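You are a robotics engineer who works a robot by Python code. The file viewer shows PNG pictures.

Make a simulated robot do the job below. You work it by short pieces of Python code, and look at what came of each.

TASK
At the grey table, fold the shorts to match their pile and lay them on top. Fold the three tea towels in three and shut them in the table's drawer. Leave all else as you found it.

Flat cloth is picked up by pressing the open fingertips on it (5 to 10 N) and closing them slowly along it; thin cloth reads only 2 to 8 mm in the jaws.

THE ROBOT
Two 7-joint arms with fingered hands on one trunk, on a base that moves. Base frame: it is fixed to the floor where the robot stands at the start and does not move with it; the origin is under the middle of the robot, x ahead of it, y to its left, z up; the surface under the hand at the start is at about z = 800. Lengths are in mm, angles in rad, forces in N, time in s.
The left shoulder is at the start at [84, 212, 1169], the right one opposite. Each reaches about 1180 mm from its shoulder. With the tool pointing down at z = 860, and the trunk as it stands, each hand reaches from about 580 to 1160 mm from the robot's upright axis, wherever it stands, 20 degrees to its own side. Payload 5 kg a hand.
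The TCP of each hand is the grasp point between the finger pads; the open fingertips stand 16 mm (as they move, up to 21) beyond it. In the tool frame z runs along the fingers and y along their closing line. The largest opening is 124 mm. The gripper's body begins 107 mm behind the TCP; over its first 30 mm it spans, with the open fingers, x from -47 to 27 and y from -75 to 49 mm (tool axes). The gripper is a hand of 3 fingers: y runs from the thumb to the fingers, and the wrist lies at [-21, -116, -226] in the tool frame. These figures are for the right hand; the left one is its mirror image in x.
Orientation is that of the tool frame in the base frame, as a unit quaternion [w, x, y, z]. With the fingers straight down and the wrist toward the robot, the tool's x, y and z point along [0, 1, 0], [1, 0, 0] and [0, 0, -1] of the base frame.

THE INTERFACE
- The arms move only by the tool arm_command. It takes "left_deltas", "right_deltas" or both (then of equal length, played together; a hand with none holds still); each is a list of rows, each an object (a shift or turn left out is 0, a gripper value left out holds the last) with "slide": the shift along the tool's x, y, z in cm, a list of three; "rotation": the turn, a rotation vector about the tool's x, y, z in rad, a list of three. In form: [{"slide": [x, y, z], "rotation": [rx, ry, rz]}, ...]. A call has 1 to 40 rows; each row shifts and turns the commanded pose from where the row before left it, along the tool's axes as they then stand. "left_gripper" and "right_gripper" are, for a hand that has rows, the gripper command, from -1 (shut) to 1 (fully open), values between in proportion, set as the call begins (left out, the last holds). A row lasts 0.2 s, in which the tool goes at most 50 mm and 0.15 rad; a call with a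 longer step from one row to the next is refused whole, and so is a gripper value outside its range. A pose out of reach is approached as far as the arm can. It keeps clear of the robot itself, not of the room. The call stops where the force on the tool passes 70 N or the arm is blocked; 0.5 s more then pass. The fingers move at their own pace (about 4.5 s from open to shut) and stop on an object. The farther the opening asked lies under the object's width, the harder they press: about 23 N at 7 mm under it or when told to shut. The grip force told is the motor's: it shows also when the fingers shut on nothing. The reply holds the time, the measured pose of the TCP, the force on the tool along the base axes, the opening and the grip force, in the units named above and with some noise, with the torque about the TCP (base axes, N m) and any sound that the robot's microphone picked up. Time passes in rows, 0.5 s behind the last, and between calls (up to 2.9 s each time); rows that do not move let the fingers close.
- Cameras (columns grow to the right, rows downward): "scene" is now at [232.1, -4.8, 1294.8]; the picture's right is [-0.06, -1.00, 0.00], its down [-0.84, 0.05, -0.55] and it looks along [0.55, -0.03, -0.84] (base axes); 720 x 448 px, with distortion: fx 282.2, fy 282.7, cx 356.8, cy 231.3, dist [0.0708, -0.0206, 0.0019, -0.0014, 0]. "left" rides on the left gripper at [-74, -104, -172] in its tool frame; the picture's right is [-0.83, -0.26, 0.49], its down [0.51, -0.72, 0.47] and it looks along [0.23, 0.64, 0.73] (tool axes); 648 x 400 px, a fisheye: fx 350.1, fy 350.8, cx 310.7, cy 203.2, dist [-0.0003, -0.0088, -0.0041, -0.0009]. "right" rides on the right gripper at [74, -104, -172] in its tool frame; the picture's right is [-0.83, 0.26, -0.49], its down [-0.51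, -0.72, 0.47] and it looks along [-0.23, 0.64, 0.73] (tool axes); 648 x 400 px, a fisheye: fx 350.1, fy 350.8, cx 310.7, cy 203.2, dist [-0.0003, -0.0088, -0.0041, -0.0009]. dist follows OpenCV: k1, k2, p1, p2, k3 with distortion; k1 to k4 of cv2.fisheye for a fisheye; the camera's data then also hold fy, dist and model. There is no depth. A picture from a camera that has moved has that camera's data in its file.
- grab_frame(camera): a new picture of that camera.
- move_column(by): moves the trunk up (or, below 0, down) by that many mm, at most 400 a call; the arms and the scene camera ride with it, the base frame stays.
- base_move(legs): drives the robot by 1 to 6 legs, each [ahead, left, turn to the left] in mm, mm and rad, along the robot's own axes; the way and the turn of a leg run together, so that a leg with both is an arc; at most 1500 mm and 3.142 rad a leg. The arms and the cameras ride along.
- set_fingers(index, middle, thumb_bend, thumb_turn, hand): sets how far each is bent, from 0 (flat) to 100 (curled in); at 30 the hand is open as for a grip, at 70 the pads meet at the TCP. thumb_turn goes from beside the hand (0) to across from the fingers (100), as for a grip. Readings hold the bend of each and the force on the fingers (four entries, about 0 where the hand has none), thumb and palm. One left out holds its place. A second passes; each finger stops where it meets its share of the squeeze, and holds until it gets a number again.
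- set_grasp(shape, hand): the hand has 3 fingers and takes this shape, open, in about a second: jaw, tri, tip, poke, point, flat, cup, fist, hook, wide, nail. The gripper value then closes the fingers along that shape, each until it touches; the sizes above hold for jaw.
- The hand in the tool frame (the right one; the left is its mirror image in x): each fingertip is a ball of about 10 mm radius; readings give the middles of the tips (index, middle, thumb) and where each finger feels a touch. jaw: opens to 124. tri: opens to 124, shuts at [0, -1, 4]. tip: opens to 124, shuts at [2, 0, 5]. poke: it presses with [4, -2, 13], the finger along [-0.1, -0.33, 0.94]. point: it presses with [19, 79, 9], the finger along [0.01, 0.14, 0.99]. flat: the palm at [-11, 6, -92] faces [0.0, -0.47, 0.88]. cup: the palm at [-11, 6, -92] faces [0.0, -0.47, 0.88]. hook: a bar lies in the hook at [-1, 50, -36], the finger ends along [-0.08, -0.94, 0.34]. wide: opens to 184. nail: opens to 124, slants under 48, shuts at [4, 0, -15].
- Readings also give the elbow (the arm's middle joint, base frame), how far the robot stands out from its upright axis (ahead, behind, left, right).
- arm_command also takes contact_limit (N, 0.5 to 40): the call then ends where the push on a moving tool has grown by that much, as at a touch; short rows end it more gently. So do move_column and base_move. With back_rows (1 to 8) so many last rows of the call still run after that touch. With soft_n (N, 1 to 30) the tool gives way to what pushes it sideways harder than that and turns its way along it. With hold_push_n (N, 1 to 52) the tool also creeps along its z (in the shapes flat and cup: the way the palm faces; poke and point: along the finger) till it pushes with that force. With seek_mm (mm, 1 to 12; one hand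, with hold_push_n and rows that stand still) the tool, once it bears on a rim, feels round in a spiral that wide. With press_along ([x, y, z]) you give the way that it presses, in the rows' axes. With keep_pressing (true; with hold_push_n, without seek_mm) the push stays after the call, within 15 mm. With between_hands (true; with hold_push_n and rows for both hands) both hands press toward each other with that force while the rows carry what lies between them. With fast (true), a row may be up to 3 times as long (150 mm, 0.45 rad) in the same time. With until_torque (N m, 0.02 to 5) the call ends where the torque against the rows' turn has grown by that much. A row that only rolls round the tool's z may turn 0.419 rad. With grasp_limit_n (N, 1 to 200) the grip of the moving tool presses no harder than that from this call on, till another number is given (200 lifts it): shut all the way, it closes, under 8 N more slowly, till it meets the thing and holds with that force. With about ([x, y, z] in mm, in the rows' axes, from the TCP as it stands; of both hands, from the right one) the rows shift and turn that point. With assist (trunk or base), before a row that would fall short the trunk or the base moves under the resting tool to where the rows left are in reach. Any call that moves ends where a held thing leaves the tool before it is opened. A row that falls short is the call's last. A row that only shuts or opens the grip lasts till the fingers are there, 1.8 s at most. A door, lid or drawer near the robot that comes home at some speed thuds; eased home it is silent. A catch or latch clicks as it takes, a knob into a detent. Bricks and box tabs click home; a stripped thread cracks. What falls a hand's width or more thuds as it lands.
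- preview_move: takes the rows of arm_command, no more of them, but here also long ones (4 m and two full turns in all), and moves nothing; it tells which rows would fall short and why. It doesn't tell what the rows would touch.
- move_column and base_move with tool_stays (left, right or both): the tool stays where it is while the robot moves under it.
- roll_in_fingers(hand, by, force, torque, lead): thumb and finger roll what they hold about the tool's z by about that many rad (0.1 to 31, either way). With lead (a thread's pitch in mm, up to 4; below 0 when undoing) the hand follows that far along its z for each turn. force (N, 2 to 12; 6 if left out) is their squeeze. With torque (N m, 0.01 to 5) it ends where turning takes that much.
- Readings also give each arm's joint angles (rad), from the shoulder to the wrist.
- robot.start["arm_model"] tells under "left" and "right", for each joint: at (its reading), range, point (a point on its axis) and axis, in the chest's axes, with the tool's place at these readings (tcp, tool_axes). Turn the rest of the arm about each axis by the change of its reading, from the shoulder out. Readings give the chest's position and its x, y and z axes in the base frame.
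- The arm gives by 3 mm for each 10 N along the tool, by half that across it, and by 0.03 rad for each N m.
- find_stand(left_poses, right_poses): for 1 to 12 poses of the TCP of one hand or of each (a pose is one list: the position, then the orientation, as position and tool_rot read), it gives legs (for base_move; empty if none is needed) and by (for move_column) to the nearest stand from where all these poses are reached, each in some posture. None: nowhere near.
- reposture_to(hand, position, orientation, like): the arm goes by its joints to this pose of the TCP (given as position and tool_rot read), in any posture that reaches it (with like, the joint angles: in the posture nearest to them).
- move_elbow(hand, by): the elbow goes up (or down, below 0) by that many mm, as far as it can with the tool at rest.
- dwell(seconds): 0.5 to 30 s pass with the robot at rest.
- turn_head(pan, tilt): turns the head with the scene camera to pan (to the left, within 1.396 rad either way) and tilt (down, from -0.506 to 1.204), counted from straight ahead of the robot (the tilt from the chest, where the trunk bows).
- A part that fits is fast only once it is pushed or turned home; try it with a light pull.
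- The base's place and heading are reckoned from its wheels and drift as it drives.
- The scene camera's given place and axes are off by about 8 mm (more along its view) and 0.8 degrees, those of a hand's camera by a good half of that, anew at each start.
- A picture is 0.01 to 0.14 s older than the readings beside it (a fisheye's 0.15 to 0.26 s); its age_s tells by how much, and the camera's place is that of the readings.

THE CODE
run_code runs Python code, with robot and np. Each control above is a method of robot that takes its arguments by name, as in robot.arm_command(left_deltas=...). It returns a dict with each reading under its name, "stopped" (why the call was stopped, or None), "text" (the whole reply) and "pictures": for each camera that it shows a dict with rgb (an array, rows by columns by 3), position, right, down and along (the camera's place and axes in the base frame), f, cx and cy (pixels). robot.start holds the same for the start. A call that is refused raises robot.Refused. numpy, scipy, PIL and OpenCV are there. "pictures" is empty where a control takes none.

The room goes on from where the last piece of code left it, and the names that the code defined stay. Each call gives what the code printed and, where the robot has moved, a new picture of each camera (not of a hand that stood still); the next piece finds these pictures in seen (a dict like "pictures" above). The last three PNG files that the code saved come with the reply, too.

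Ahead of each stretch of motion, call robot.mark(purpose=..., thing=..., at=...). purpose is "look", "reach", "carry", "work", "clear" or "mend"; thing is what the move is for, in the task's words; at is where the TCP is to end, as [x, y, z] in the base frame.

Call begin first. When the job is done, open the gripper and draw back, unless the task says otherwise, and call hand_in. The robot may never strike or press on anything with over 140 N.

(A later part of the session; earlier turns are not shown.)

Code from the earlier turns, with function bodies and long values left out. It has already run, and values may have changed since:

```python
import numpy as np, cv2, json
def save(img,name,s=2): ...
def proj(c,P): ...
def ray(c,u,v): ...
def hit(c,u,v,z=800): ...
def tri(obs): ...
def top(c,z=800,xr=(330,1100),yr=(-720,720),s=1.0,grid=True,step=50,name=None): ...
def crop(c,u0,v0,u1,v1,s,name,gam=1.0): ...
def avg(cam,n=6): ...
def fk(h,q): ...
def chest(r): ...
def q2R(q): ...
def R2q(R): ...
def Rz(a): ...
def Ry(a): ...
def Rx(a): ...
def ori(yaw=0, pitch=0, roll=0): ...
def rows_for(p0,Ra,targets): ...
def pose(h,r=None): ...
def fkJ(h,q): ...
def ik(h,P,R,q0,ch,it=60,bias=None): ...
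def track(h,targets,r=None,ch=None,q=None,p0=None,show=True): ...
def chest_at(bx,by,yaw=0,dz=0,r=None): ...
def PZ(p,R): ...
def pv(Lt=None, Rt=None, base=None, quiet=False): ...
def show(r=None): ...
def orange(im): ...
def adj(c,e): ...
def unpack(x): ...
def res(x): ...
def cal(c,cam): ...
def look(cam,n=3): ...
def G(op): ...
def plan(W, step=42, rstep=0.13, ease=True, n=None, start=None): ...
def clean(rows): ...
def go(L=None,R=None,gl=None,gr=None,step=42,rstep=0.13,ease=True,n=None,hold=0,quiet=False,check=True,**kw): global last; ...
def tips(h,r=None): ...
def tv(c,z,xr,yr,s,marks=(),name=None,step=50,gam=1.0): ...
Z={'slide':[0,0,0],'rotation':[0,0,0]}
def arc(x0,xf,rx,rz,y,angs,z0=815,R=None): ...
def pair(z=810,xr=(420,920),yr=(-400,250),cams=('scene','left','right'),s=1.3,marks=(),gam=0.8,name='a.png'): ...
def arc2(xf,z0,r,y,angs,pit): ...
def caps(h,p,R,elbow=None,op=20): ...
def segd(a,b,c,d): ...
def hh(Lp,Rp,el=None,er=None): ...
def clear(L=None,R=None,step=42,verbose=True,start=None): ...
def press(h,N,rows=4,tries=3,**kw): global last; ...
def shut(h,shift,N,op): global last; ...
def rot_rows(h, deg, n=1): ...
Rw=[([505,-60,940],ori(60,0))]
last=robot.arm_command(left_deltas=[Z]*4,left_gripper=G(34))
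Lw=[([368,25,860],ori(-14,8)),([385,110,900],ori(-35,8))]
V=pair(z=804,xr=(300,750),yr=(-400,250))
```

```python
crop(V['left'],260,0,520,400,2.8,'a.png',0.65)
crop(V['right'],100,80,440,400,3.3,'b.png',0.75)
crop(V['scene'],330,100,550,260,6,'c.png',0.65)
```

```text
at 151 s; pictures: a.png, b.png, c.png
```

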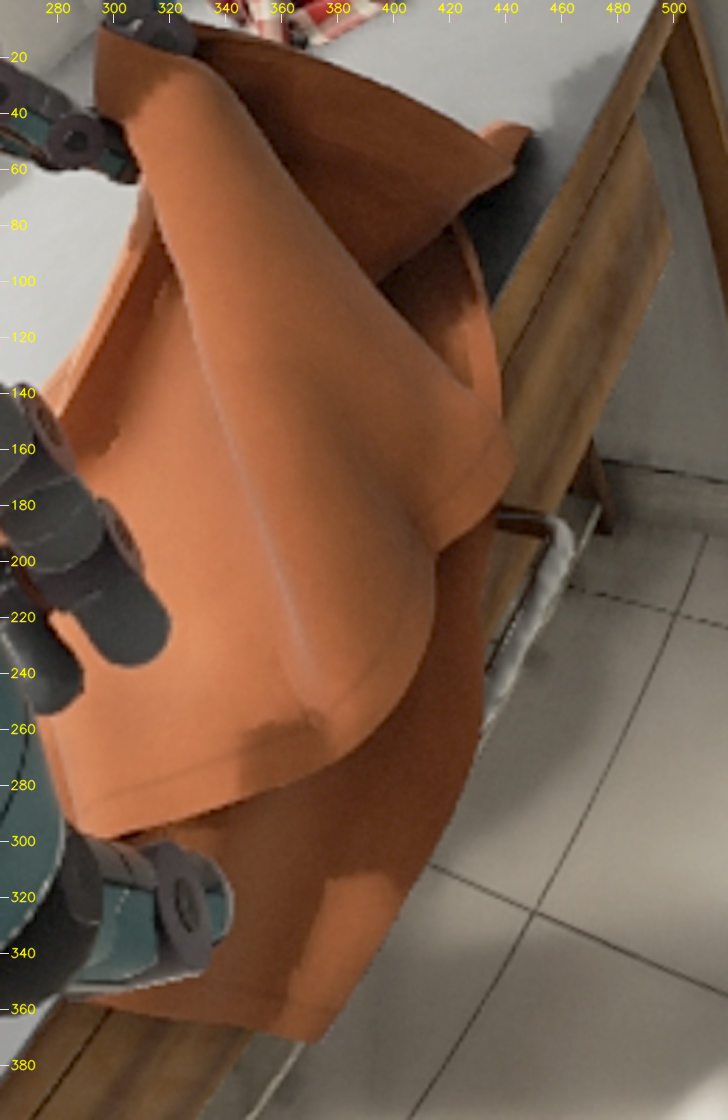

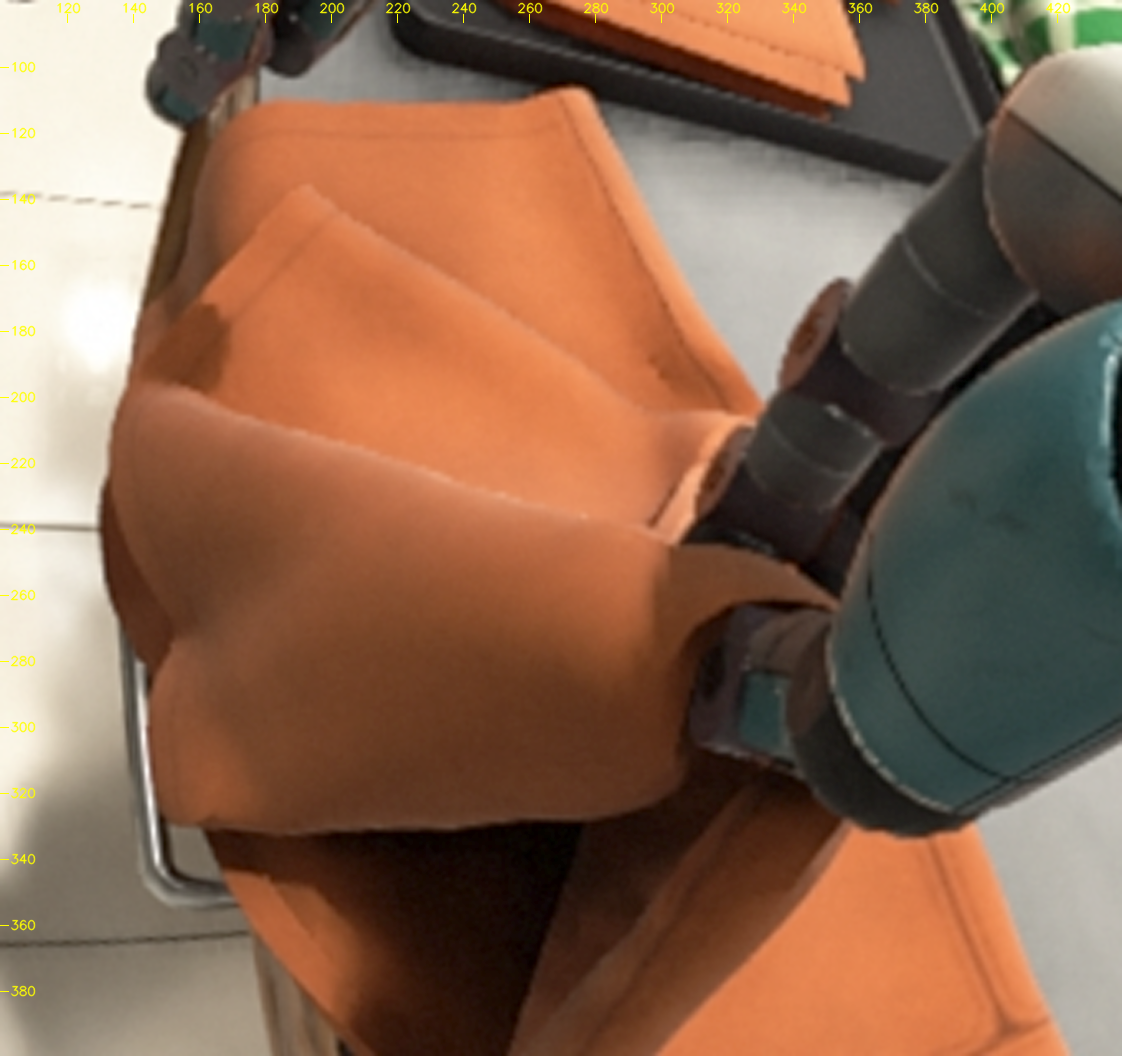

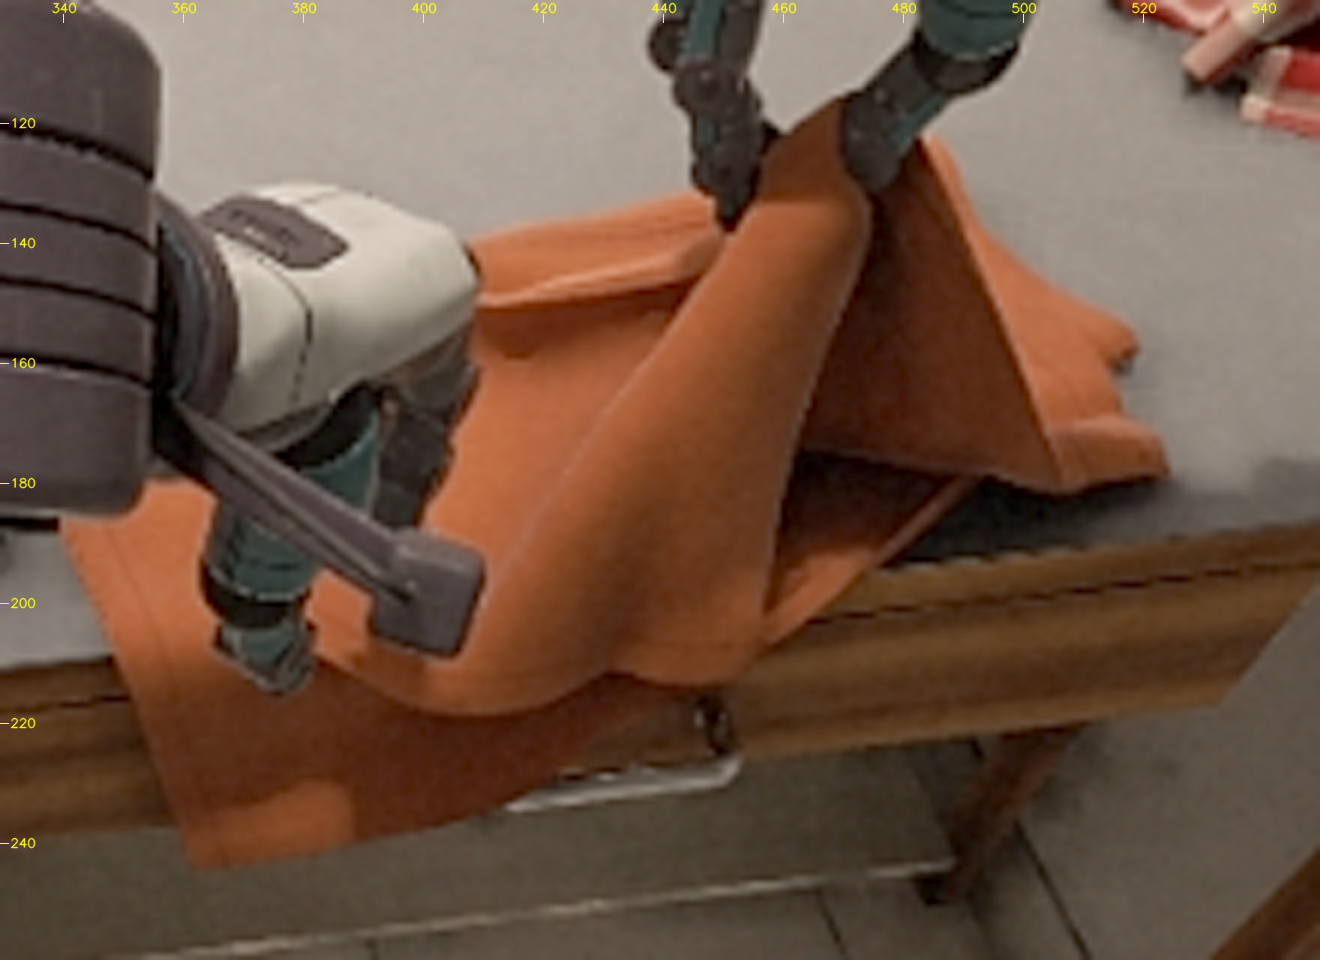

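```python
robot.mark(purpose='mend',thing='the shorts',at=[480,-18,838])
Lw=[([400,230,915],ori(-35,8)),([430,260,925],ori(-35,5)),([460,270,925],ori(-35,0))]
Rw=[([505,-35,948],ori(25,0)),([492,-5,925],ori(-22,4)),([478,-15,845],ori(-8,12))]
clear(Lw,Rw); go(L=Lw,R=Rw,step=26,rstep=0.12)
V=pair(z=804,xr=(300,750),yr=(-400,250))
```

```text
hand-hand min (95, 'palm/cam') at row 12 of 15 end (158, 'cam/cam')
rows 18
t 154.8 stopped None base [-201.0, 210.9, -0.002] chest [-133.6, 207.9, 1180.5] out [740.0, 280.0, 640.0, 600.0]
  left [460.6, 270.4, 925.4] F [-0.1, -0.1, 0.0] open 41.2 gf 0.0 ff [0.0, 0.1, 0.0, 0.1, 0.0, 0.0] elbow [217.0, 764.1, 1175.1] q [2.147, 0.878, -1.639, 2.154, 1.11, -1.038, 0.794]
  right [477.3, -15.0, 845.1] F [0.0, 0.3, 0.1] open 2.5 gf 22.8 ff [0.0, 0.0, 0.0, 0.1, 0.0, 0.1] elbow [49.9, -300.1, 831.8] q [0.927, 0.7, -0.45, 2.281, 0.239, -1.576, 0.833]
  >> ["left joints allow a turn about the tool's z of: [3.665, -2.618]", "right joints allow a turn about the tool's z of: [1.571, -4.363]"]
at 155 s; pictures: scene, right, left, a.png
```

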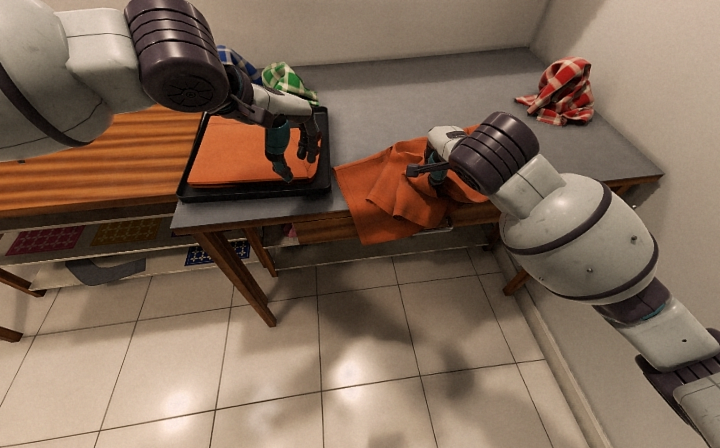

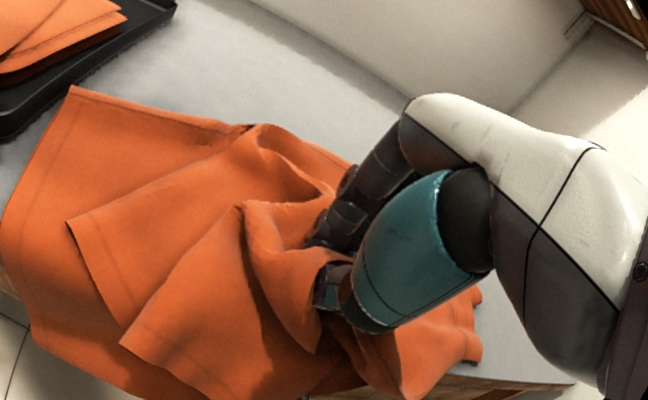

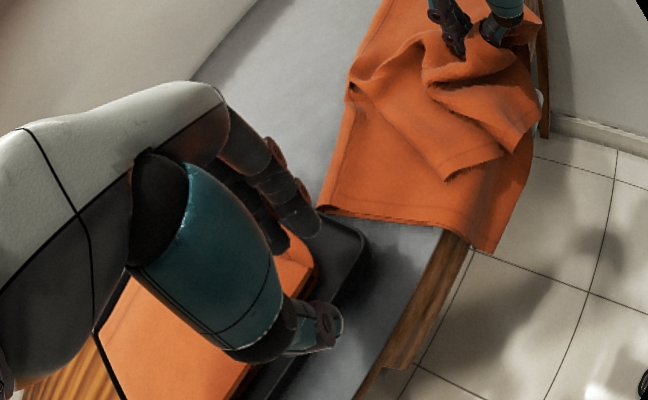

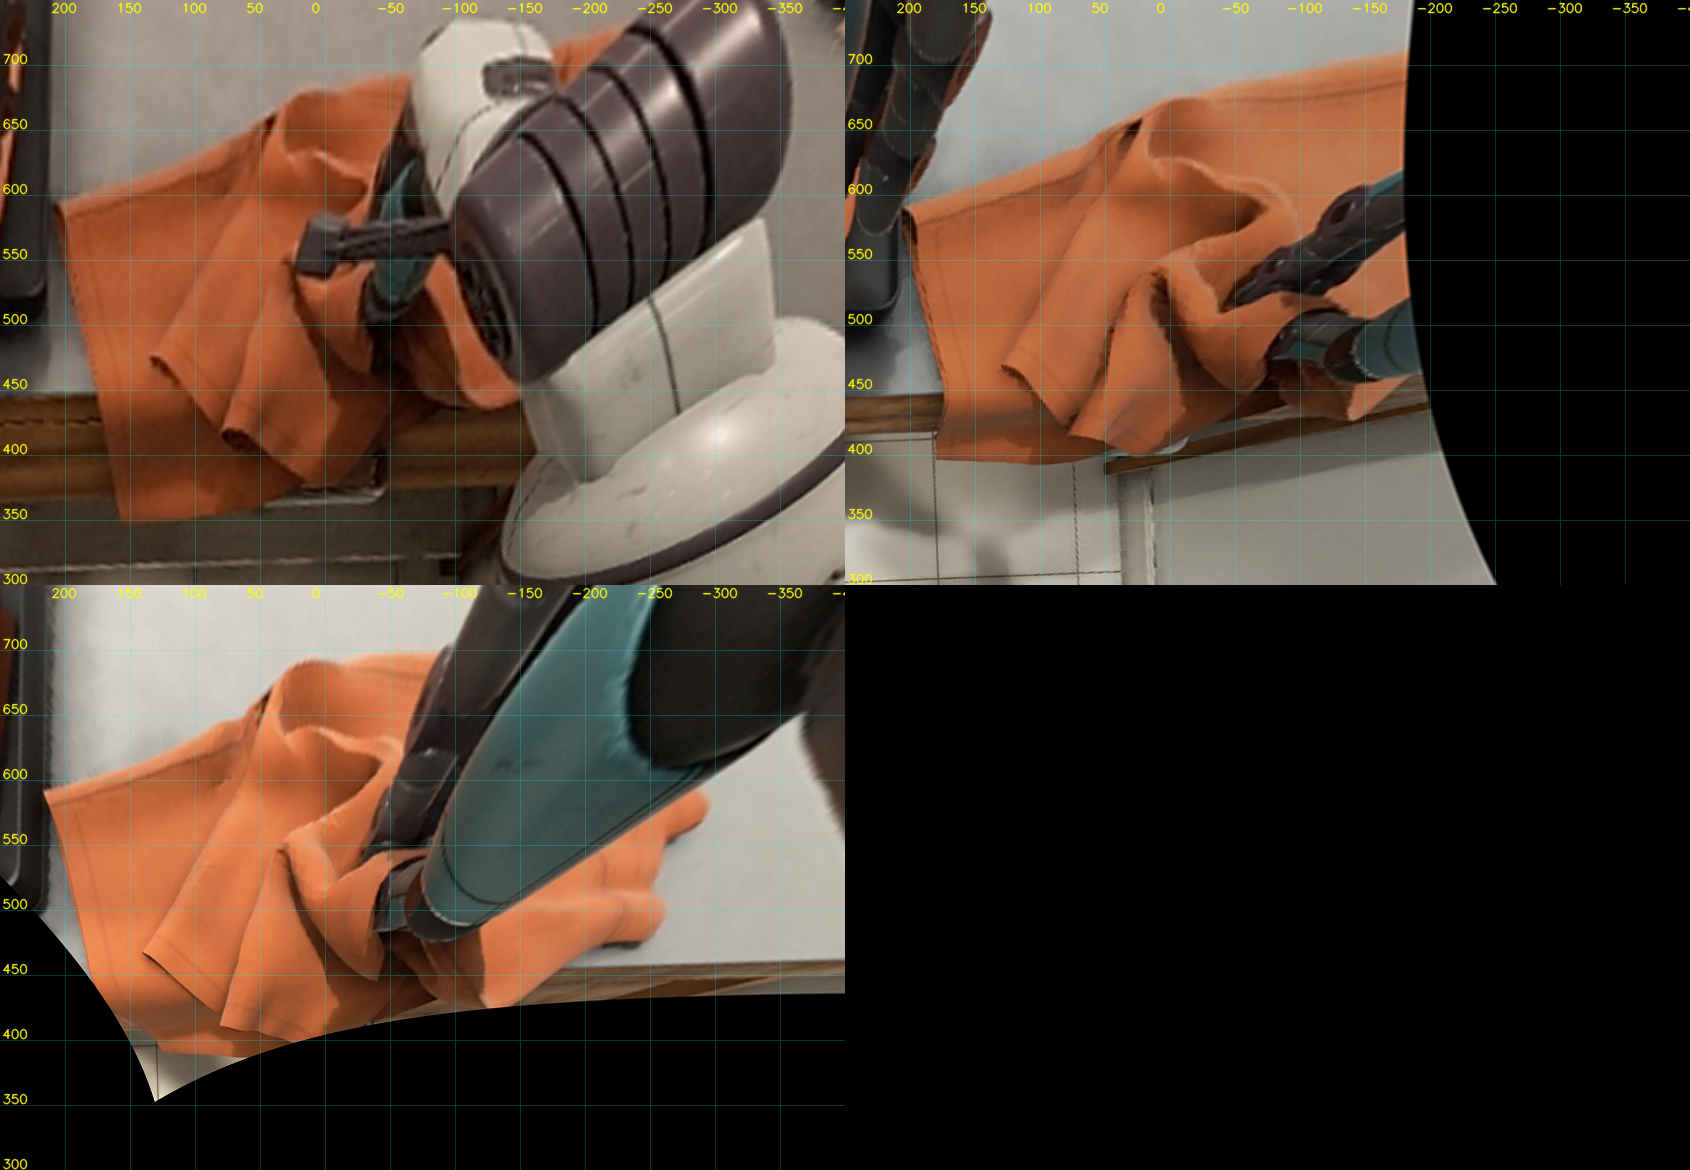

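```python
crop(V['left'],400,20,580,280,5,'a.png',0.7)
crop(V['scene'],350,130,490,255,9,'c.png',0.65)
crop(V['right'],40,160,440,400,3.6,'b.png',0.75)
```

```text
at 155 s; pictures: a.png, c.png, b.png
```

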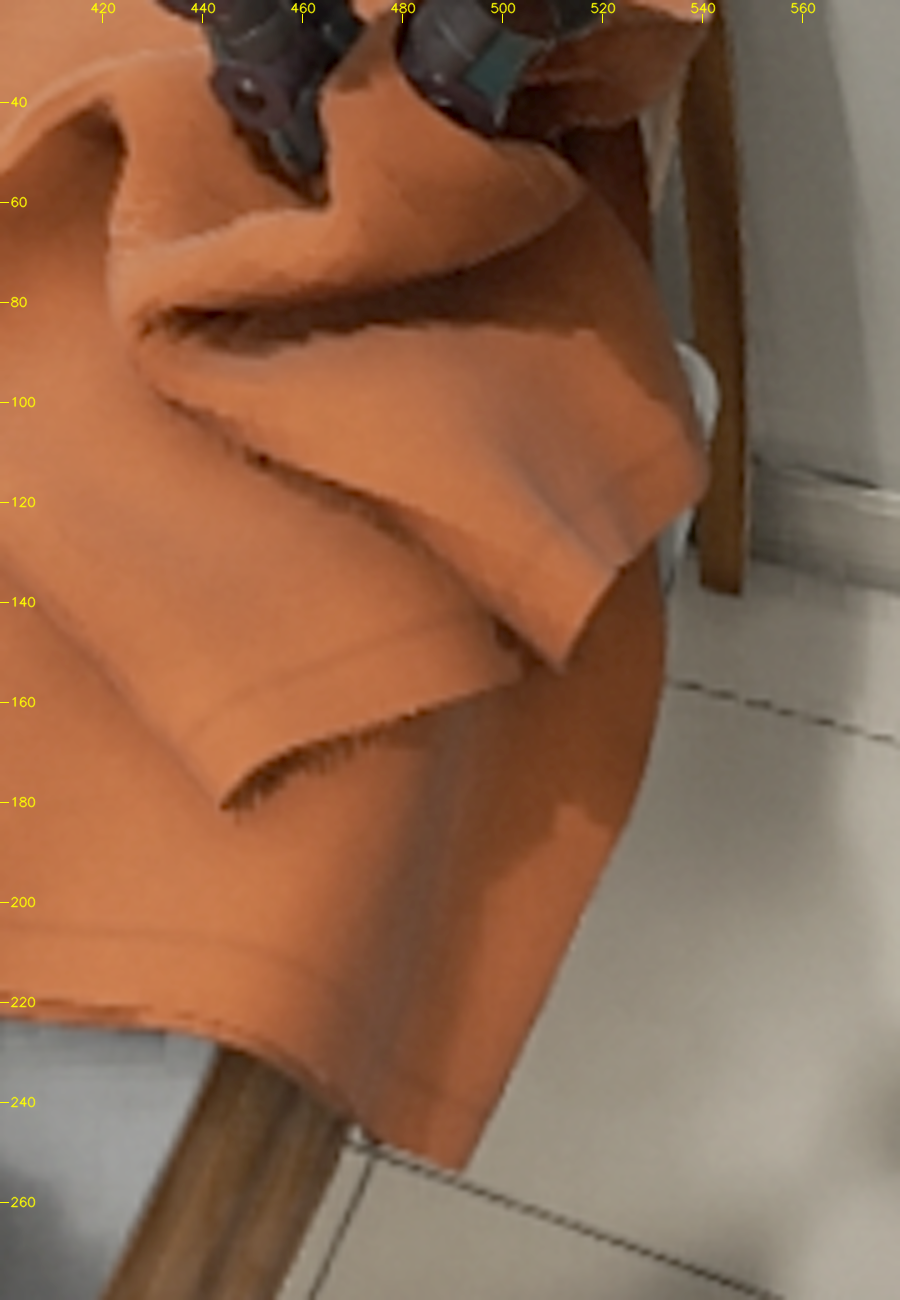

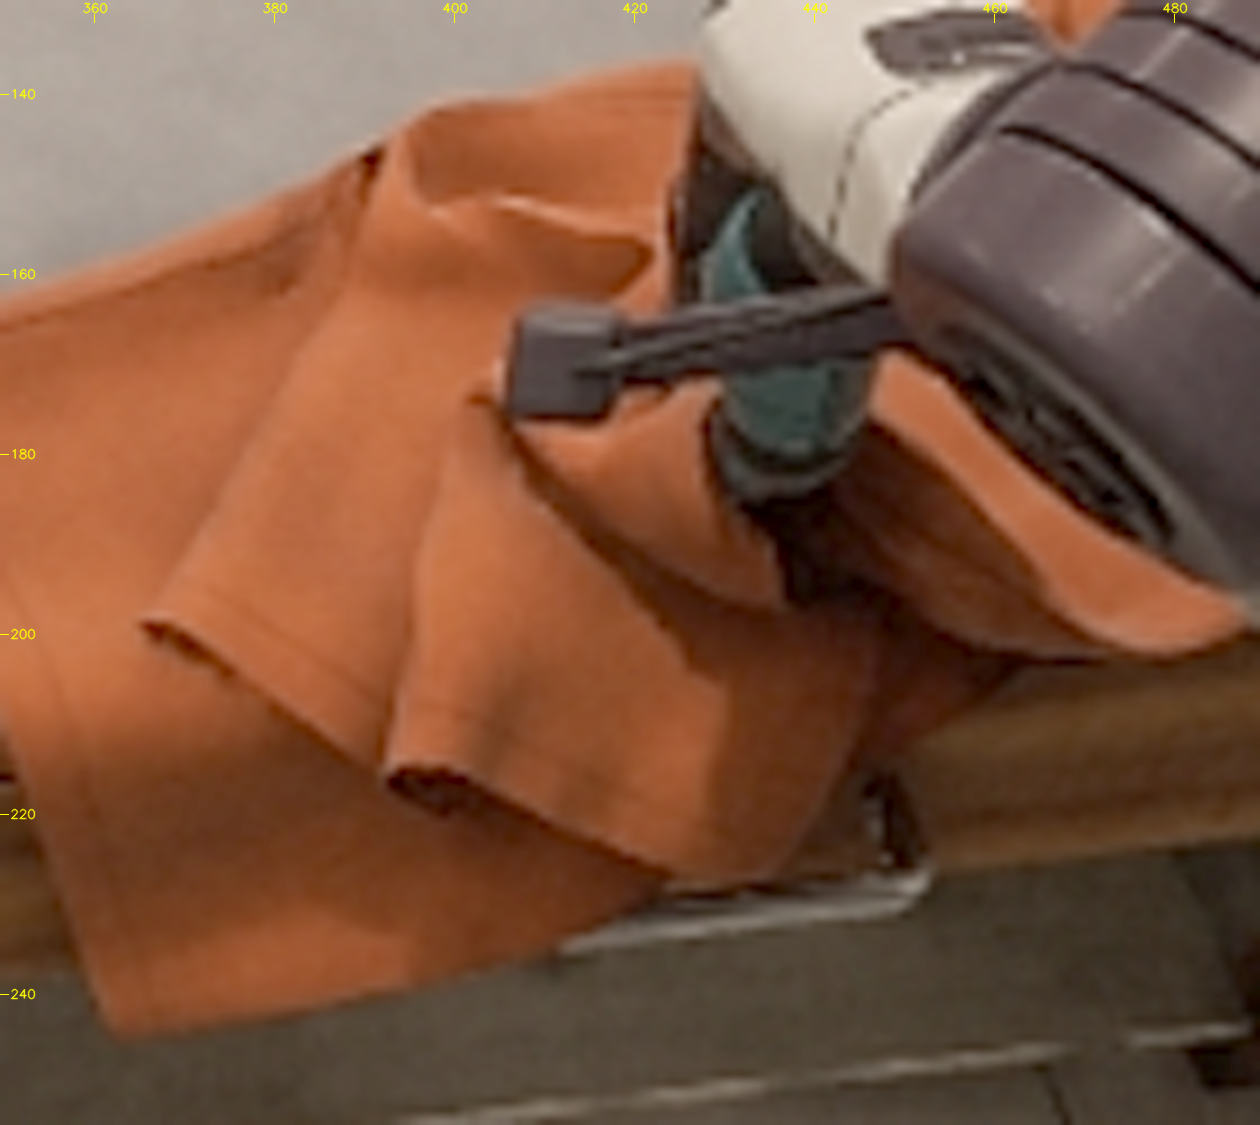

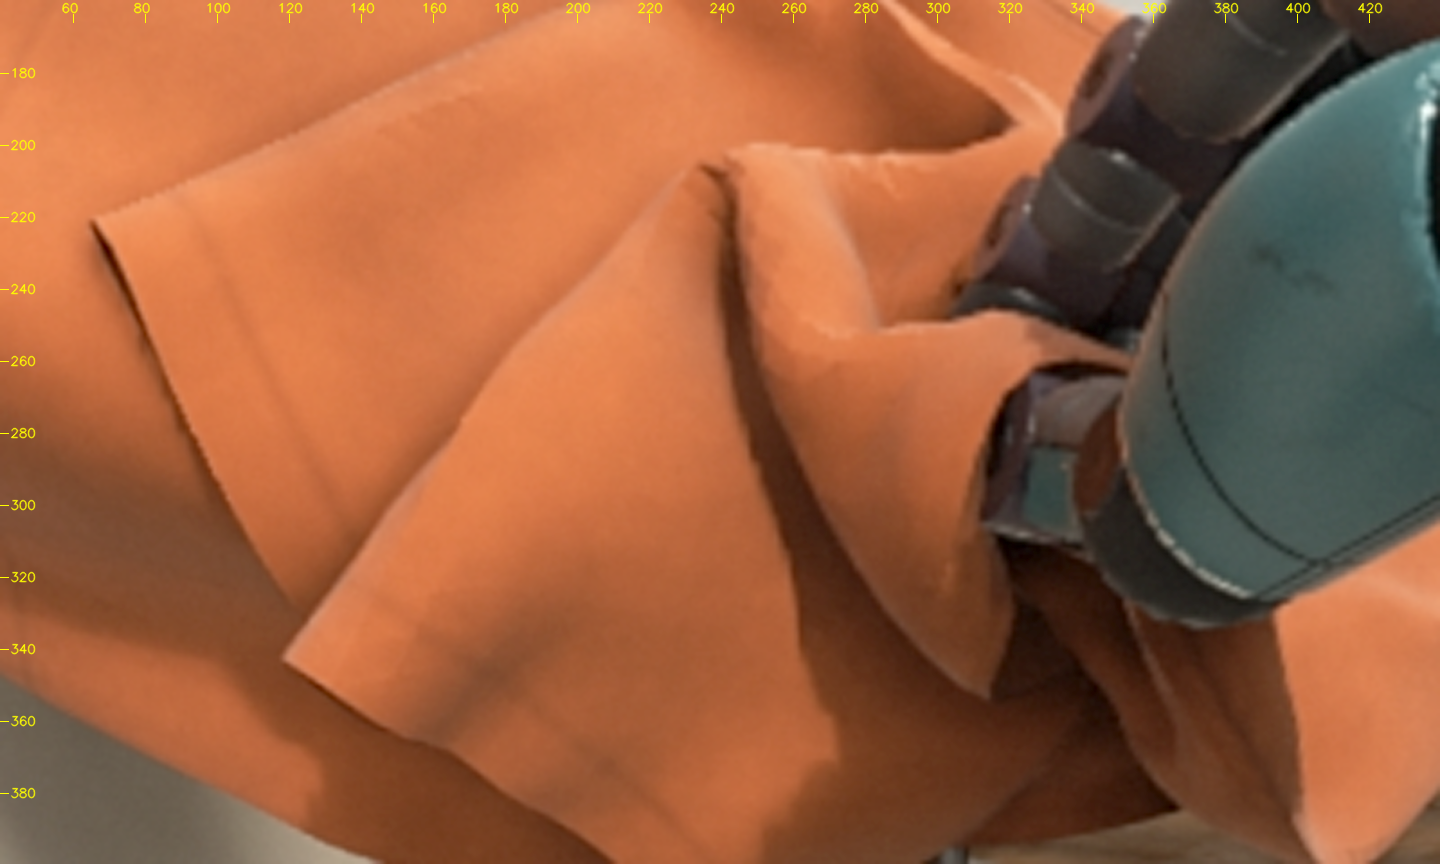

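```python
print(tri([(V['scene'],434,227),(V['left'],540,117)]))
robot.mark(purpose='mend',thing='the shorts',at=[670,-20,905])
Lw=[([460,240,925],ori(-30,0)),([465,200,920],ori(-25,0))]
Rw=[([560,-18,905],ori(10,5)),([675,-20,905],ori(45,0))]
clear(Lw,Rw); go(L=Lw,R=Rw,gl=G(26),step=26)
V=pair(z=806,xr=(330,780),yr=(-400,250))
```

```text
(array([412.5, -24. , 749.1]), [3.5, 3.5])
hand-hand min (142, 'palm/cam') at row 3 of 9 end (185, 'palm/cam')
rows 11
t 157.5 stopped None base [-201.0, 210.9, -0.002] chest [-133.2, 208.0, 1180.1] out [940.0, 280.0, 570.0, 550.0]
  left [465.7, 199.5, 919.7] F [0.0, 0.2, 0.1] open 26.8 gf 0.0 ff [0.0, 0.1, 0.1, 0.0, 0.1, 0.0] elbow [274.0, 699.0, 1171.0] q [2.138, 0.696, -1.637, 2.128, 0.976, -1.192, 1.121]
  right [675.8, -19.7, 904.5] F [-0.2, 0.3, -0.7] open 2.5 gf 22.1 ff [0.0, 0.1, 0.0, 0.1, 0.0, 0.0] elbow [228.9, -250.1, 946.9] q [1.478, 0.578, -0.522, 1.449, 1.115, -1.445, -0.339]
  >> ["left joints allow a turn about the tool's z of: [3.84, -1.92]", "right joints allow a turn about the tool's z of: [1.745, -2.443]"]
at 158 s; pictures: scene, right, left, a.png
```

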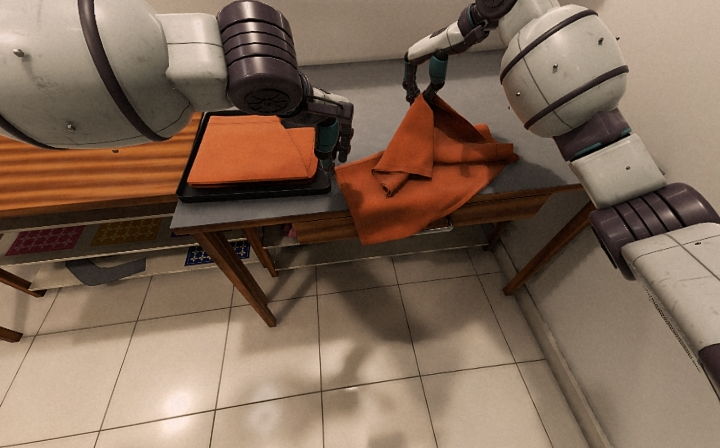

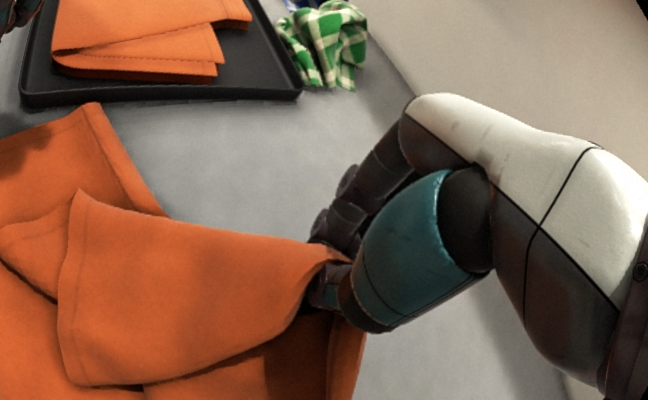

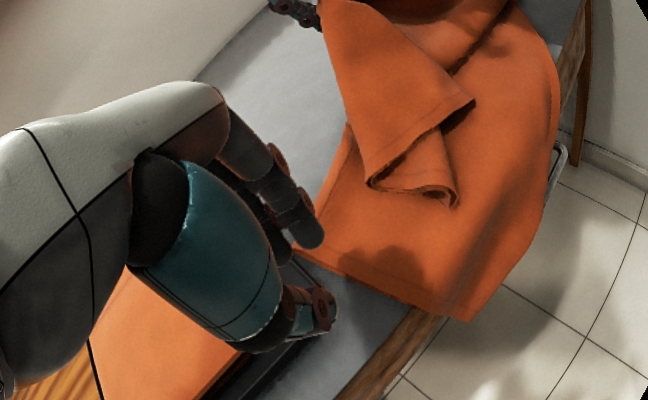

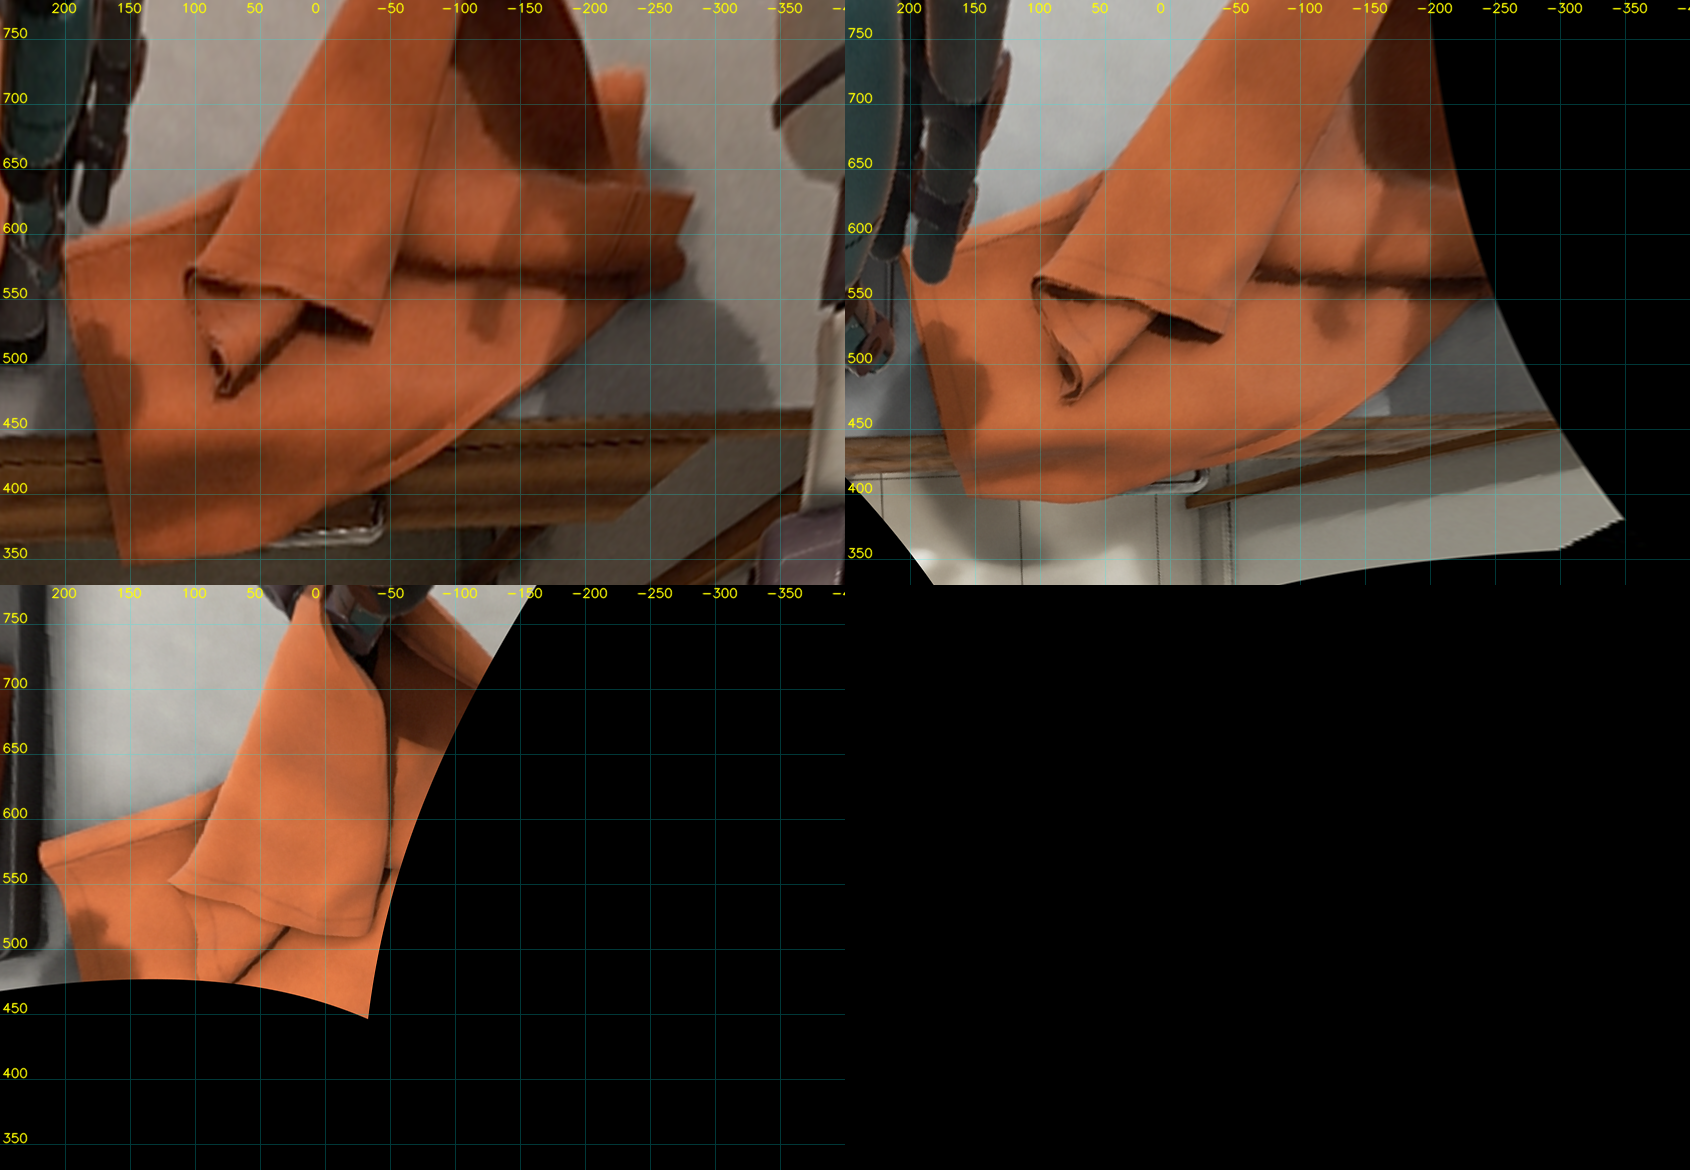

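```python
robot.mark(purpose='mend',thing='the shorts',at=[660,-270,915])
go(R=[([712,-20,852],ori(40,0))],step=22,quiet=True)
last=robot.arm_command(right_deltas=[Z]*5,right_gripper=G(40))
Lw=[([465,190,920],ori(-15,0)),([480,140,912],ori(5,0)),([495,70,895],ori(25,0))]
Rw=[([712,-30,905],ori(40,0)),([690,-160,925],ori(42,0)),([645,-285,920],ori(45,0))]
clear(Lw,Rw); go(L=Lw,R=Rw,gr=G(30),step=36)
V=pair(z=810,xr=(400,850),yr=(-400,250))
```

```text
hand-hand min (180, 'palm/cam') at row 1 of 10 end (215, 'cam/forearm')
rows 11
t 164.2 stopped None base [-201.0, 211.0, -0.002] chest [-133.5, 208.4, 1179.8] out [920.0, 280.0, 340.0, 690.0]
  left [495.2, 70.3, 896.0] F [0.0, 0.2, 0.0] open 26.8 gf 0.0 ff [0.0, 0.0, 0.1, 0.0, 0.0, 0.0] elbow [358.1, 483.0, 1141.9] q [2.073, 0.209, -1.614, 1.805, 0.923, -1.806, 1.979]
  right [645.2, -285.1, 918.5] F [0.0, 0.1, -0.2] open 31.5 gf 0.1 ff [0.0, 0.0, 0.0, 0.0, 0.1, 0.1] elbow [165.9, -347.1, 987.9] q [1.456, 0.824, -0.356, 1.232, 1.33, -1.51, -0.724]
  >> ["left joints allow a turn about the tool's z of: [4.712, -1.222]", "right joints allow a turn about the tool's z of: [2.094, -1.222]"]
at 164 s; pictures: scene, right, left, a.png
```

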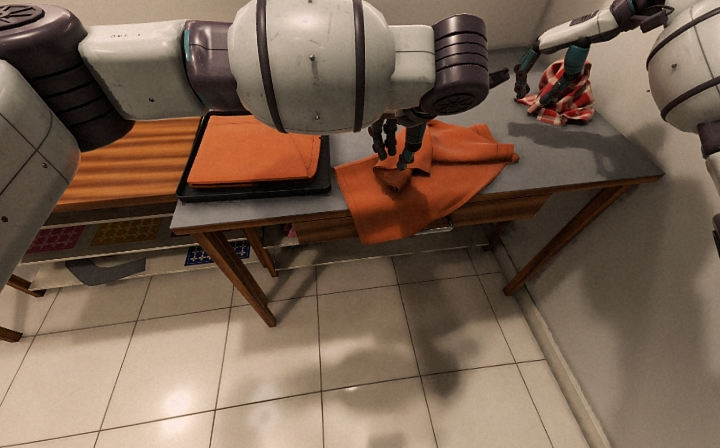

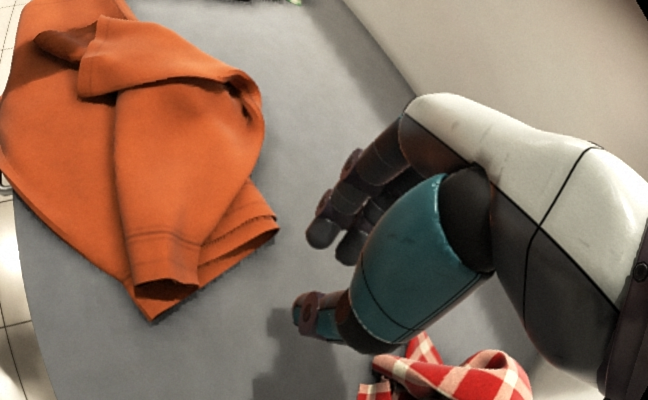

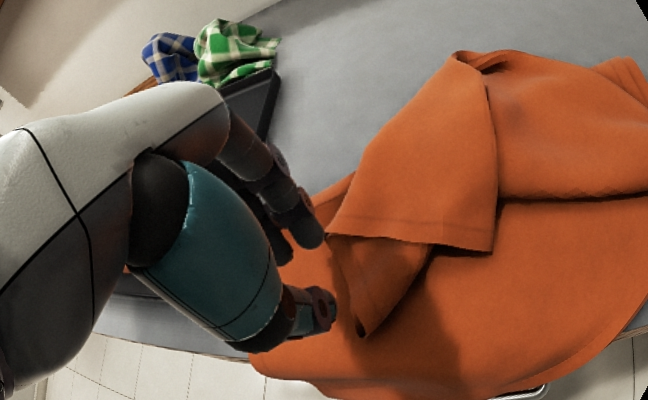

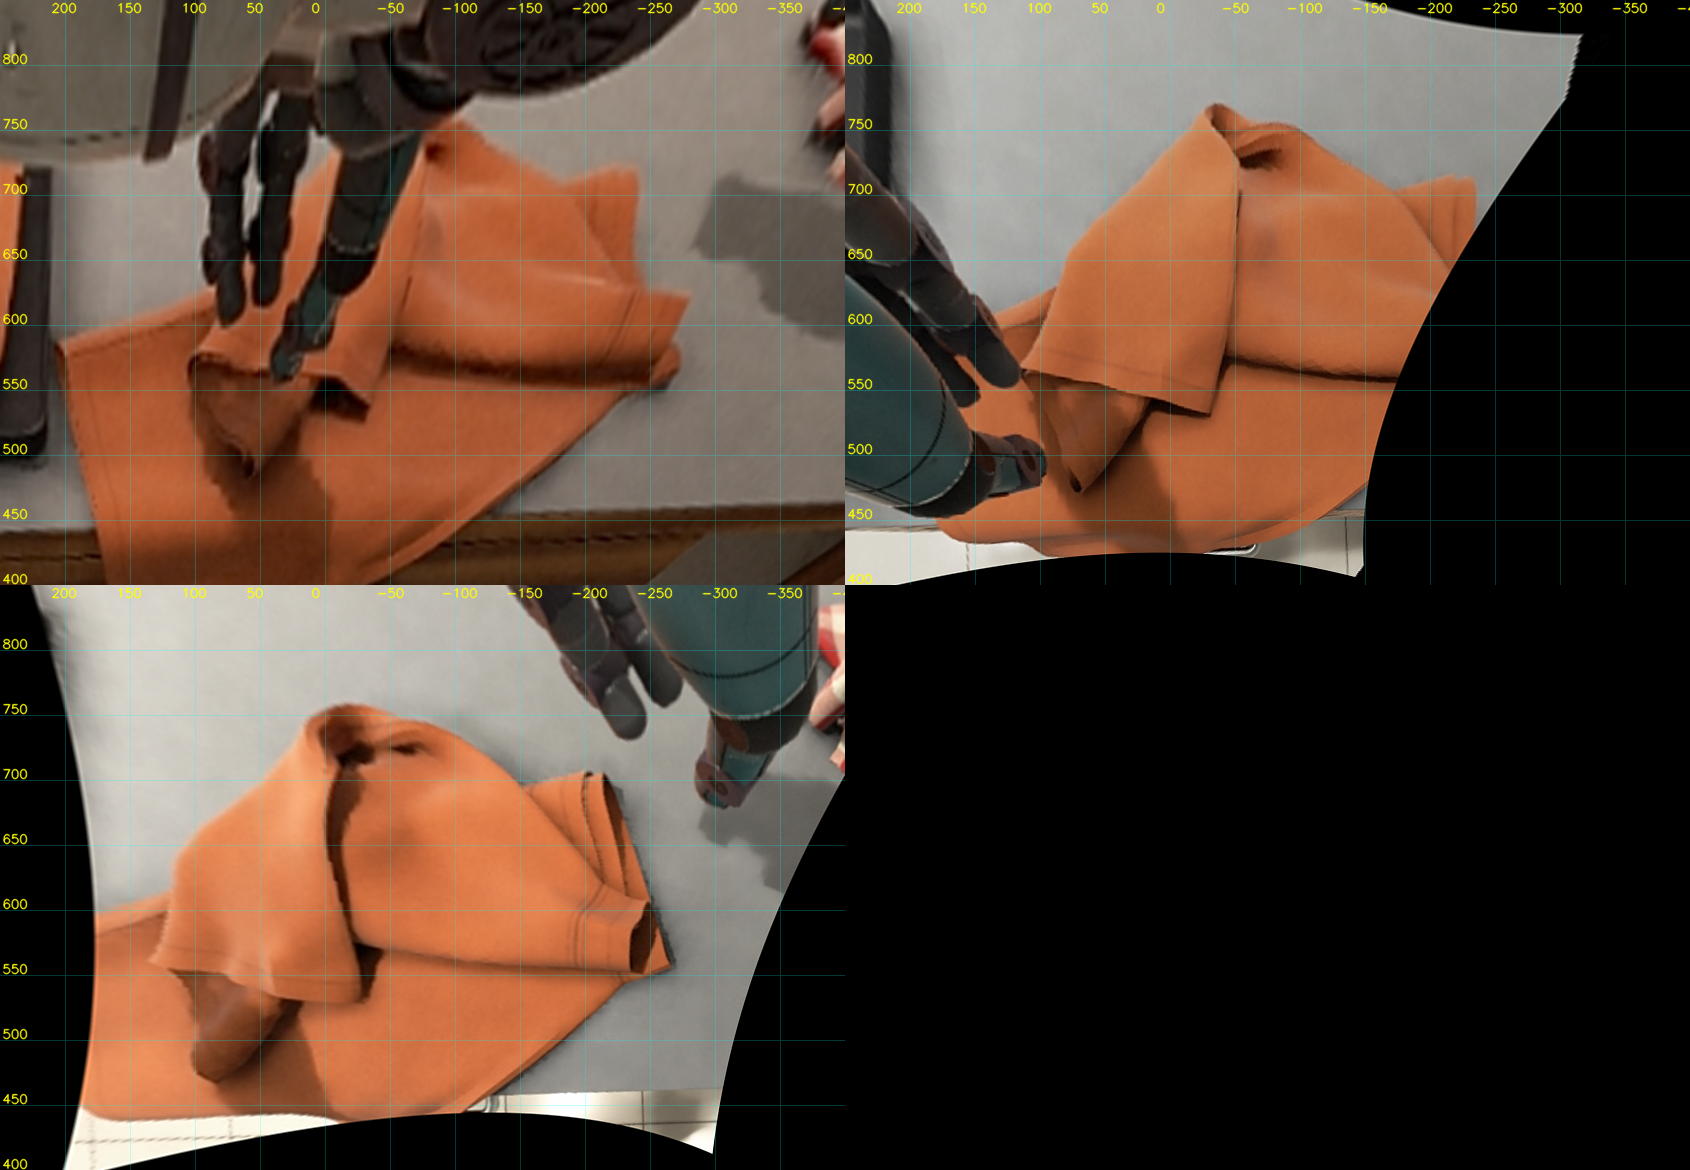

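```python
crop(V['right'],90,170,300,340,5,'a.png',0.8)
crop(V['scene'],440,110,530,180,11,'c.png',0.7)
print('hem',tri([(V['scene'],431,175),(V['left'],492,253),(V['right'],80,96)]))
print('Tw',tri([(V['scene'],513,143.5),(V['right'],198,287)]))
print('Tw seam at band',tri([(V['scene'],499,143),(V['right'],201,243)]))
print('band fold',tri([(V['scene'],512,156),(V['right'],134,286)]))
print('hem fold',tri([(V['scene'],373,170),(V['left'],326,232),(V['right'],98,19)]))
```

```text
hem (array([529.4, -32.1, 814.1]), [3.4, 1.2, 3.0])
Tw (array([ 596.2, -256. ,  833.8]), [2.6, 2.6])
Tw seam at band (array([ 608.2, -223.5,  833. ]), [5.9, 5.9])
band fold (array([ 551.5, -239.5,  829.2]), [1.0, 1.0])
hem fold (array([557.1, 106.3, 820.5]), [2.8, 4.0, 1.7])
at 164 s; pictures: a.png, c.png
```

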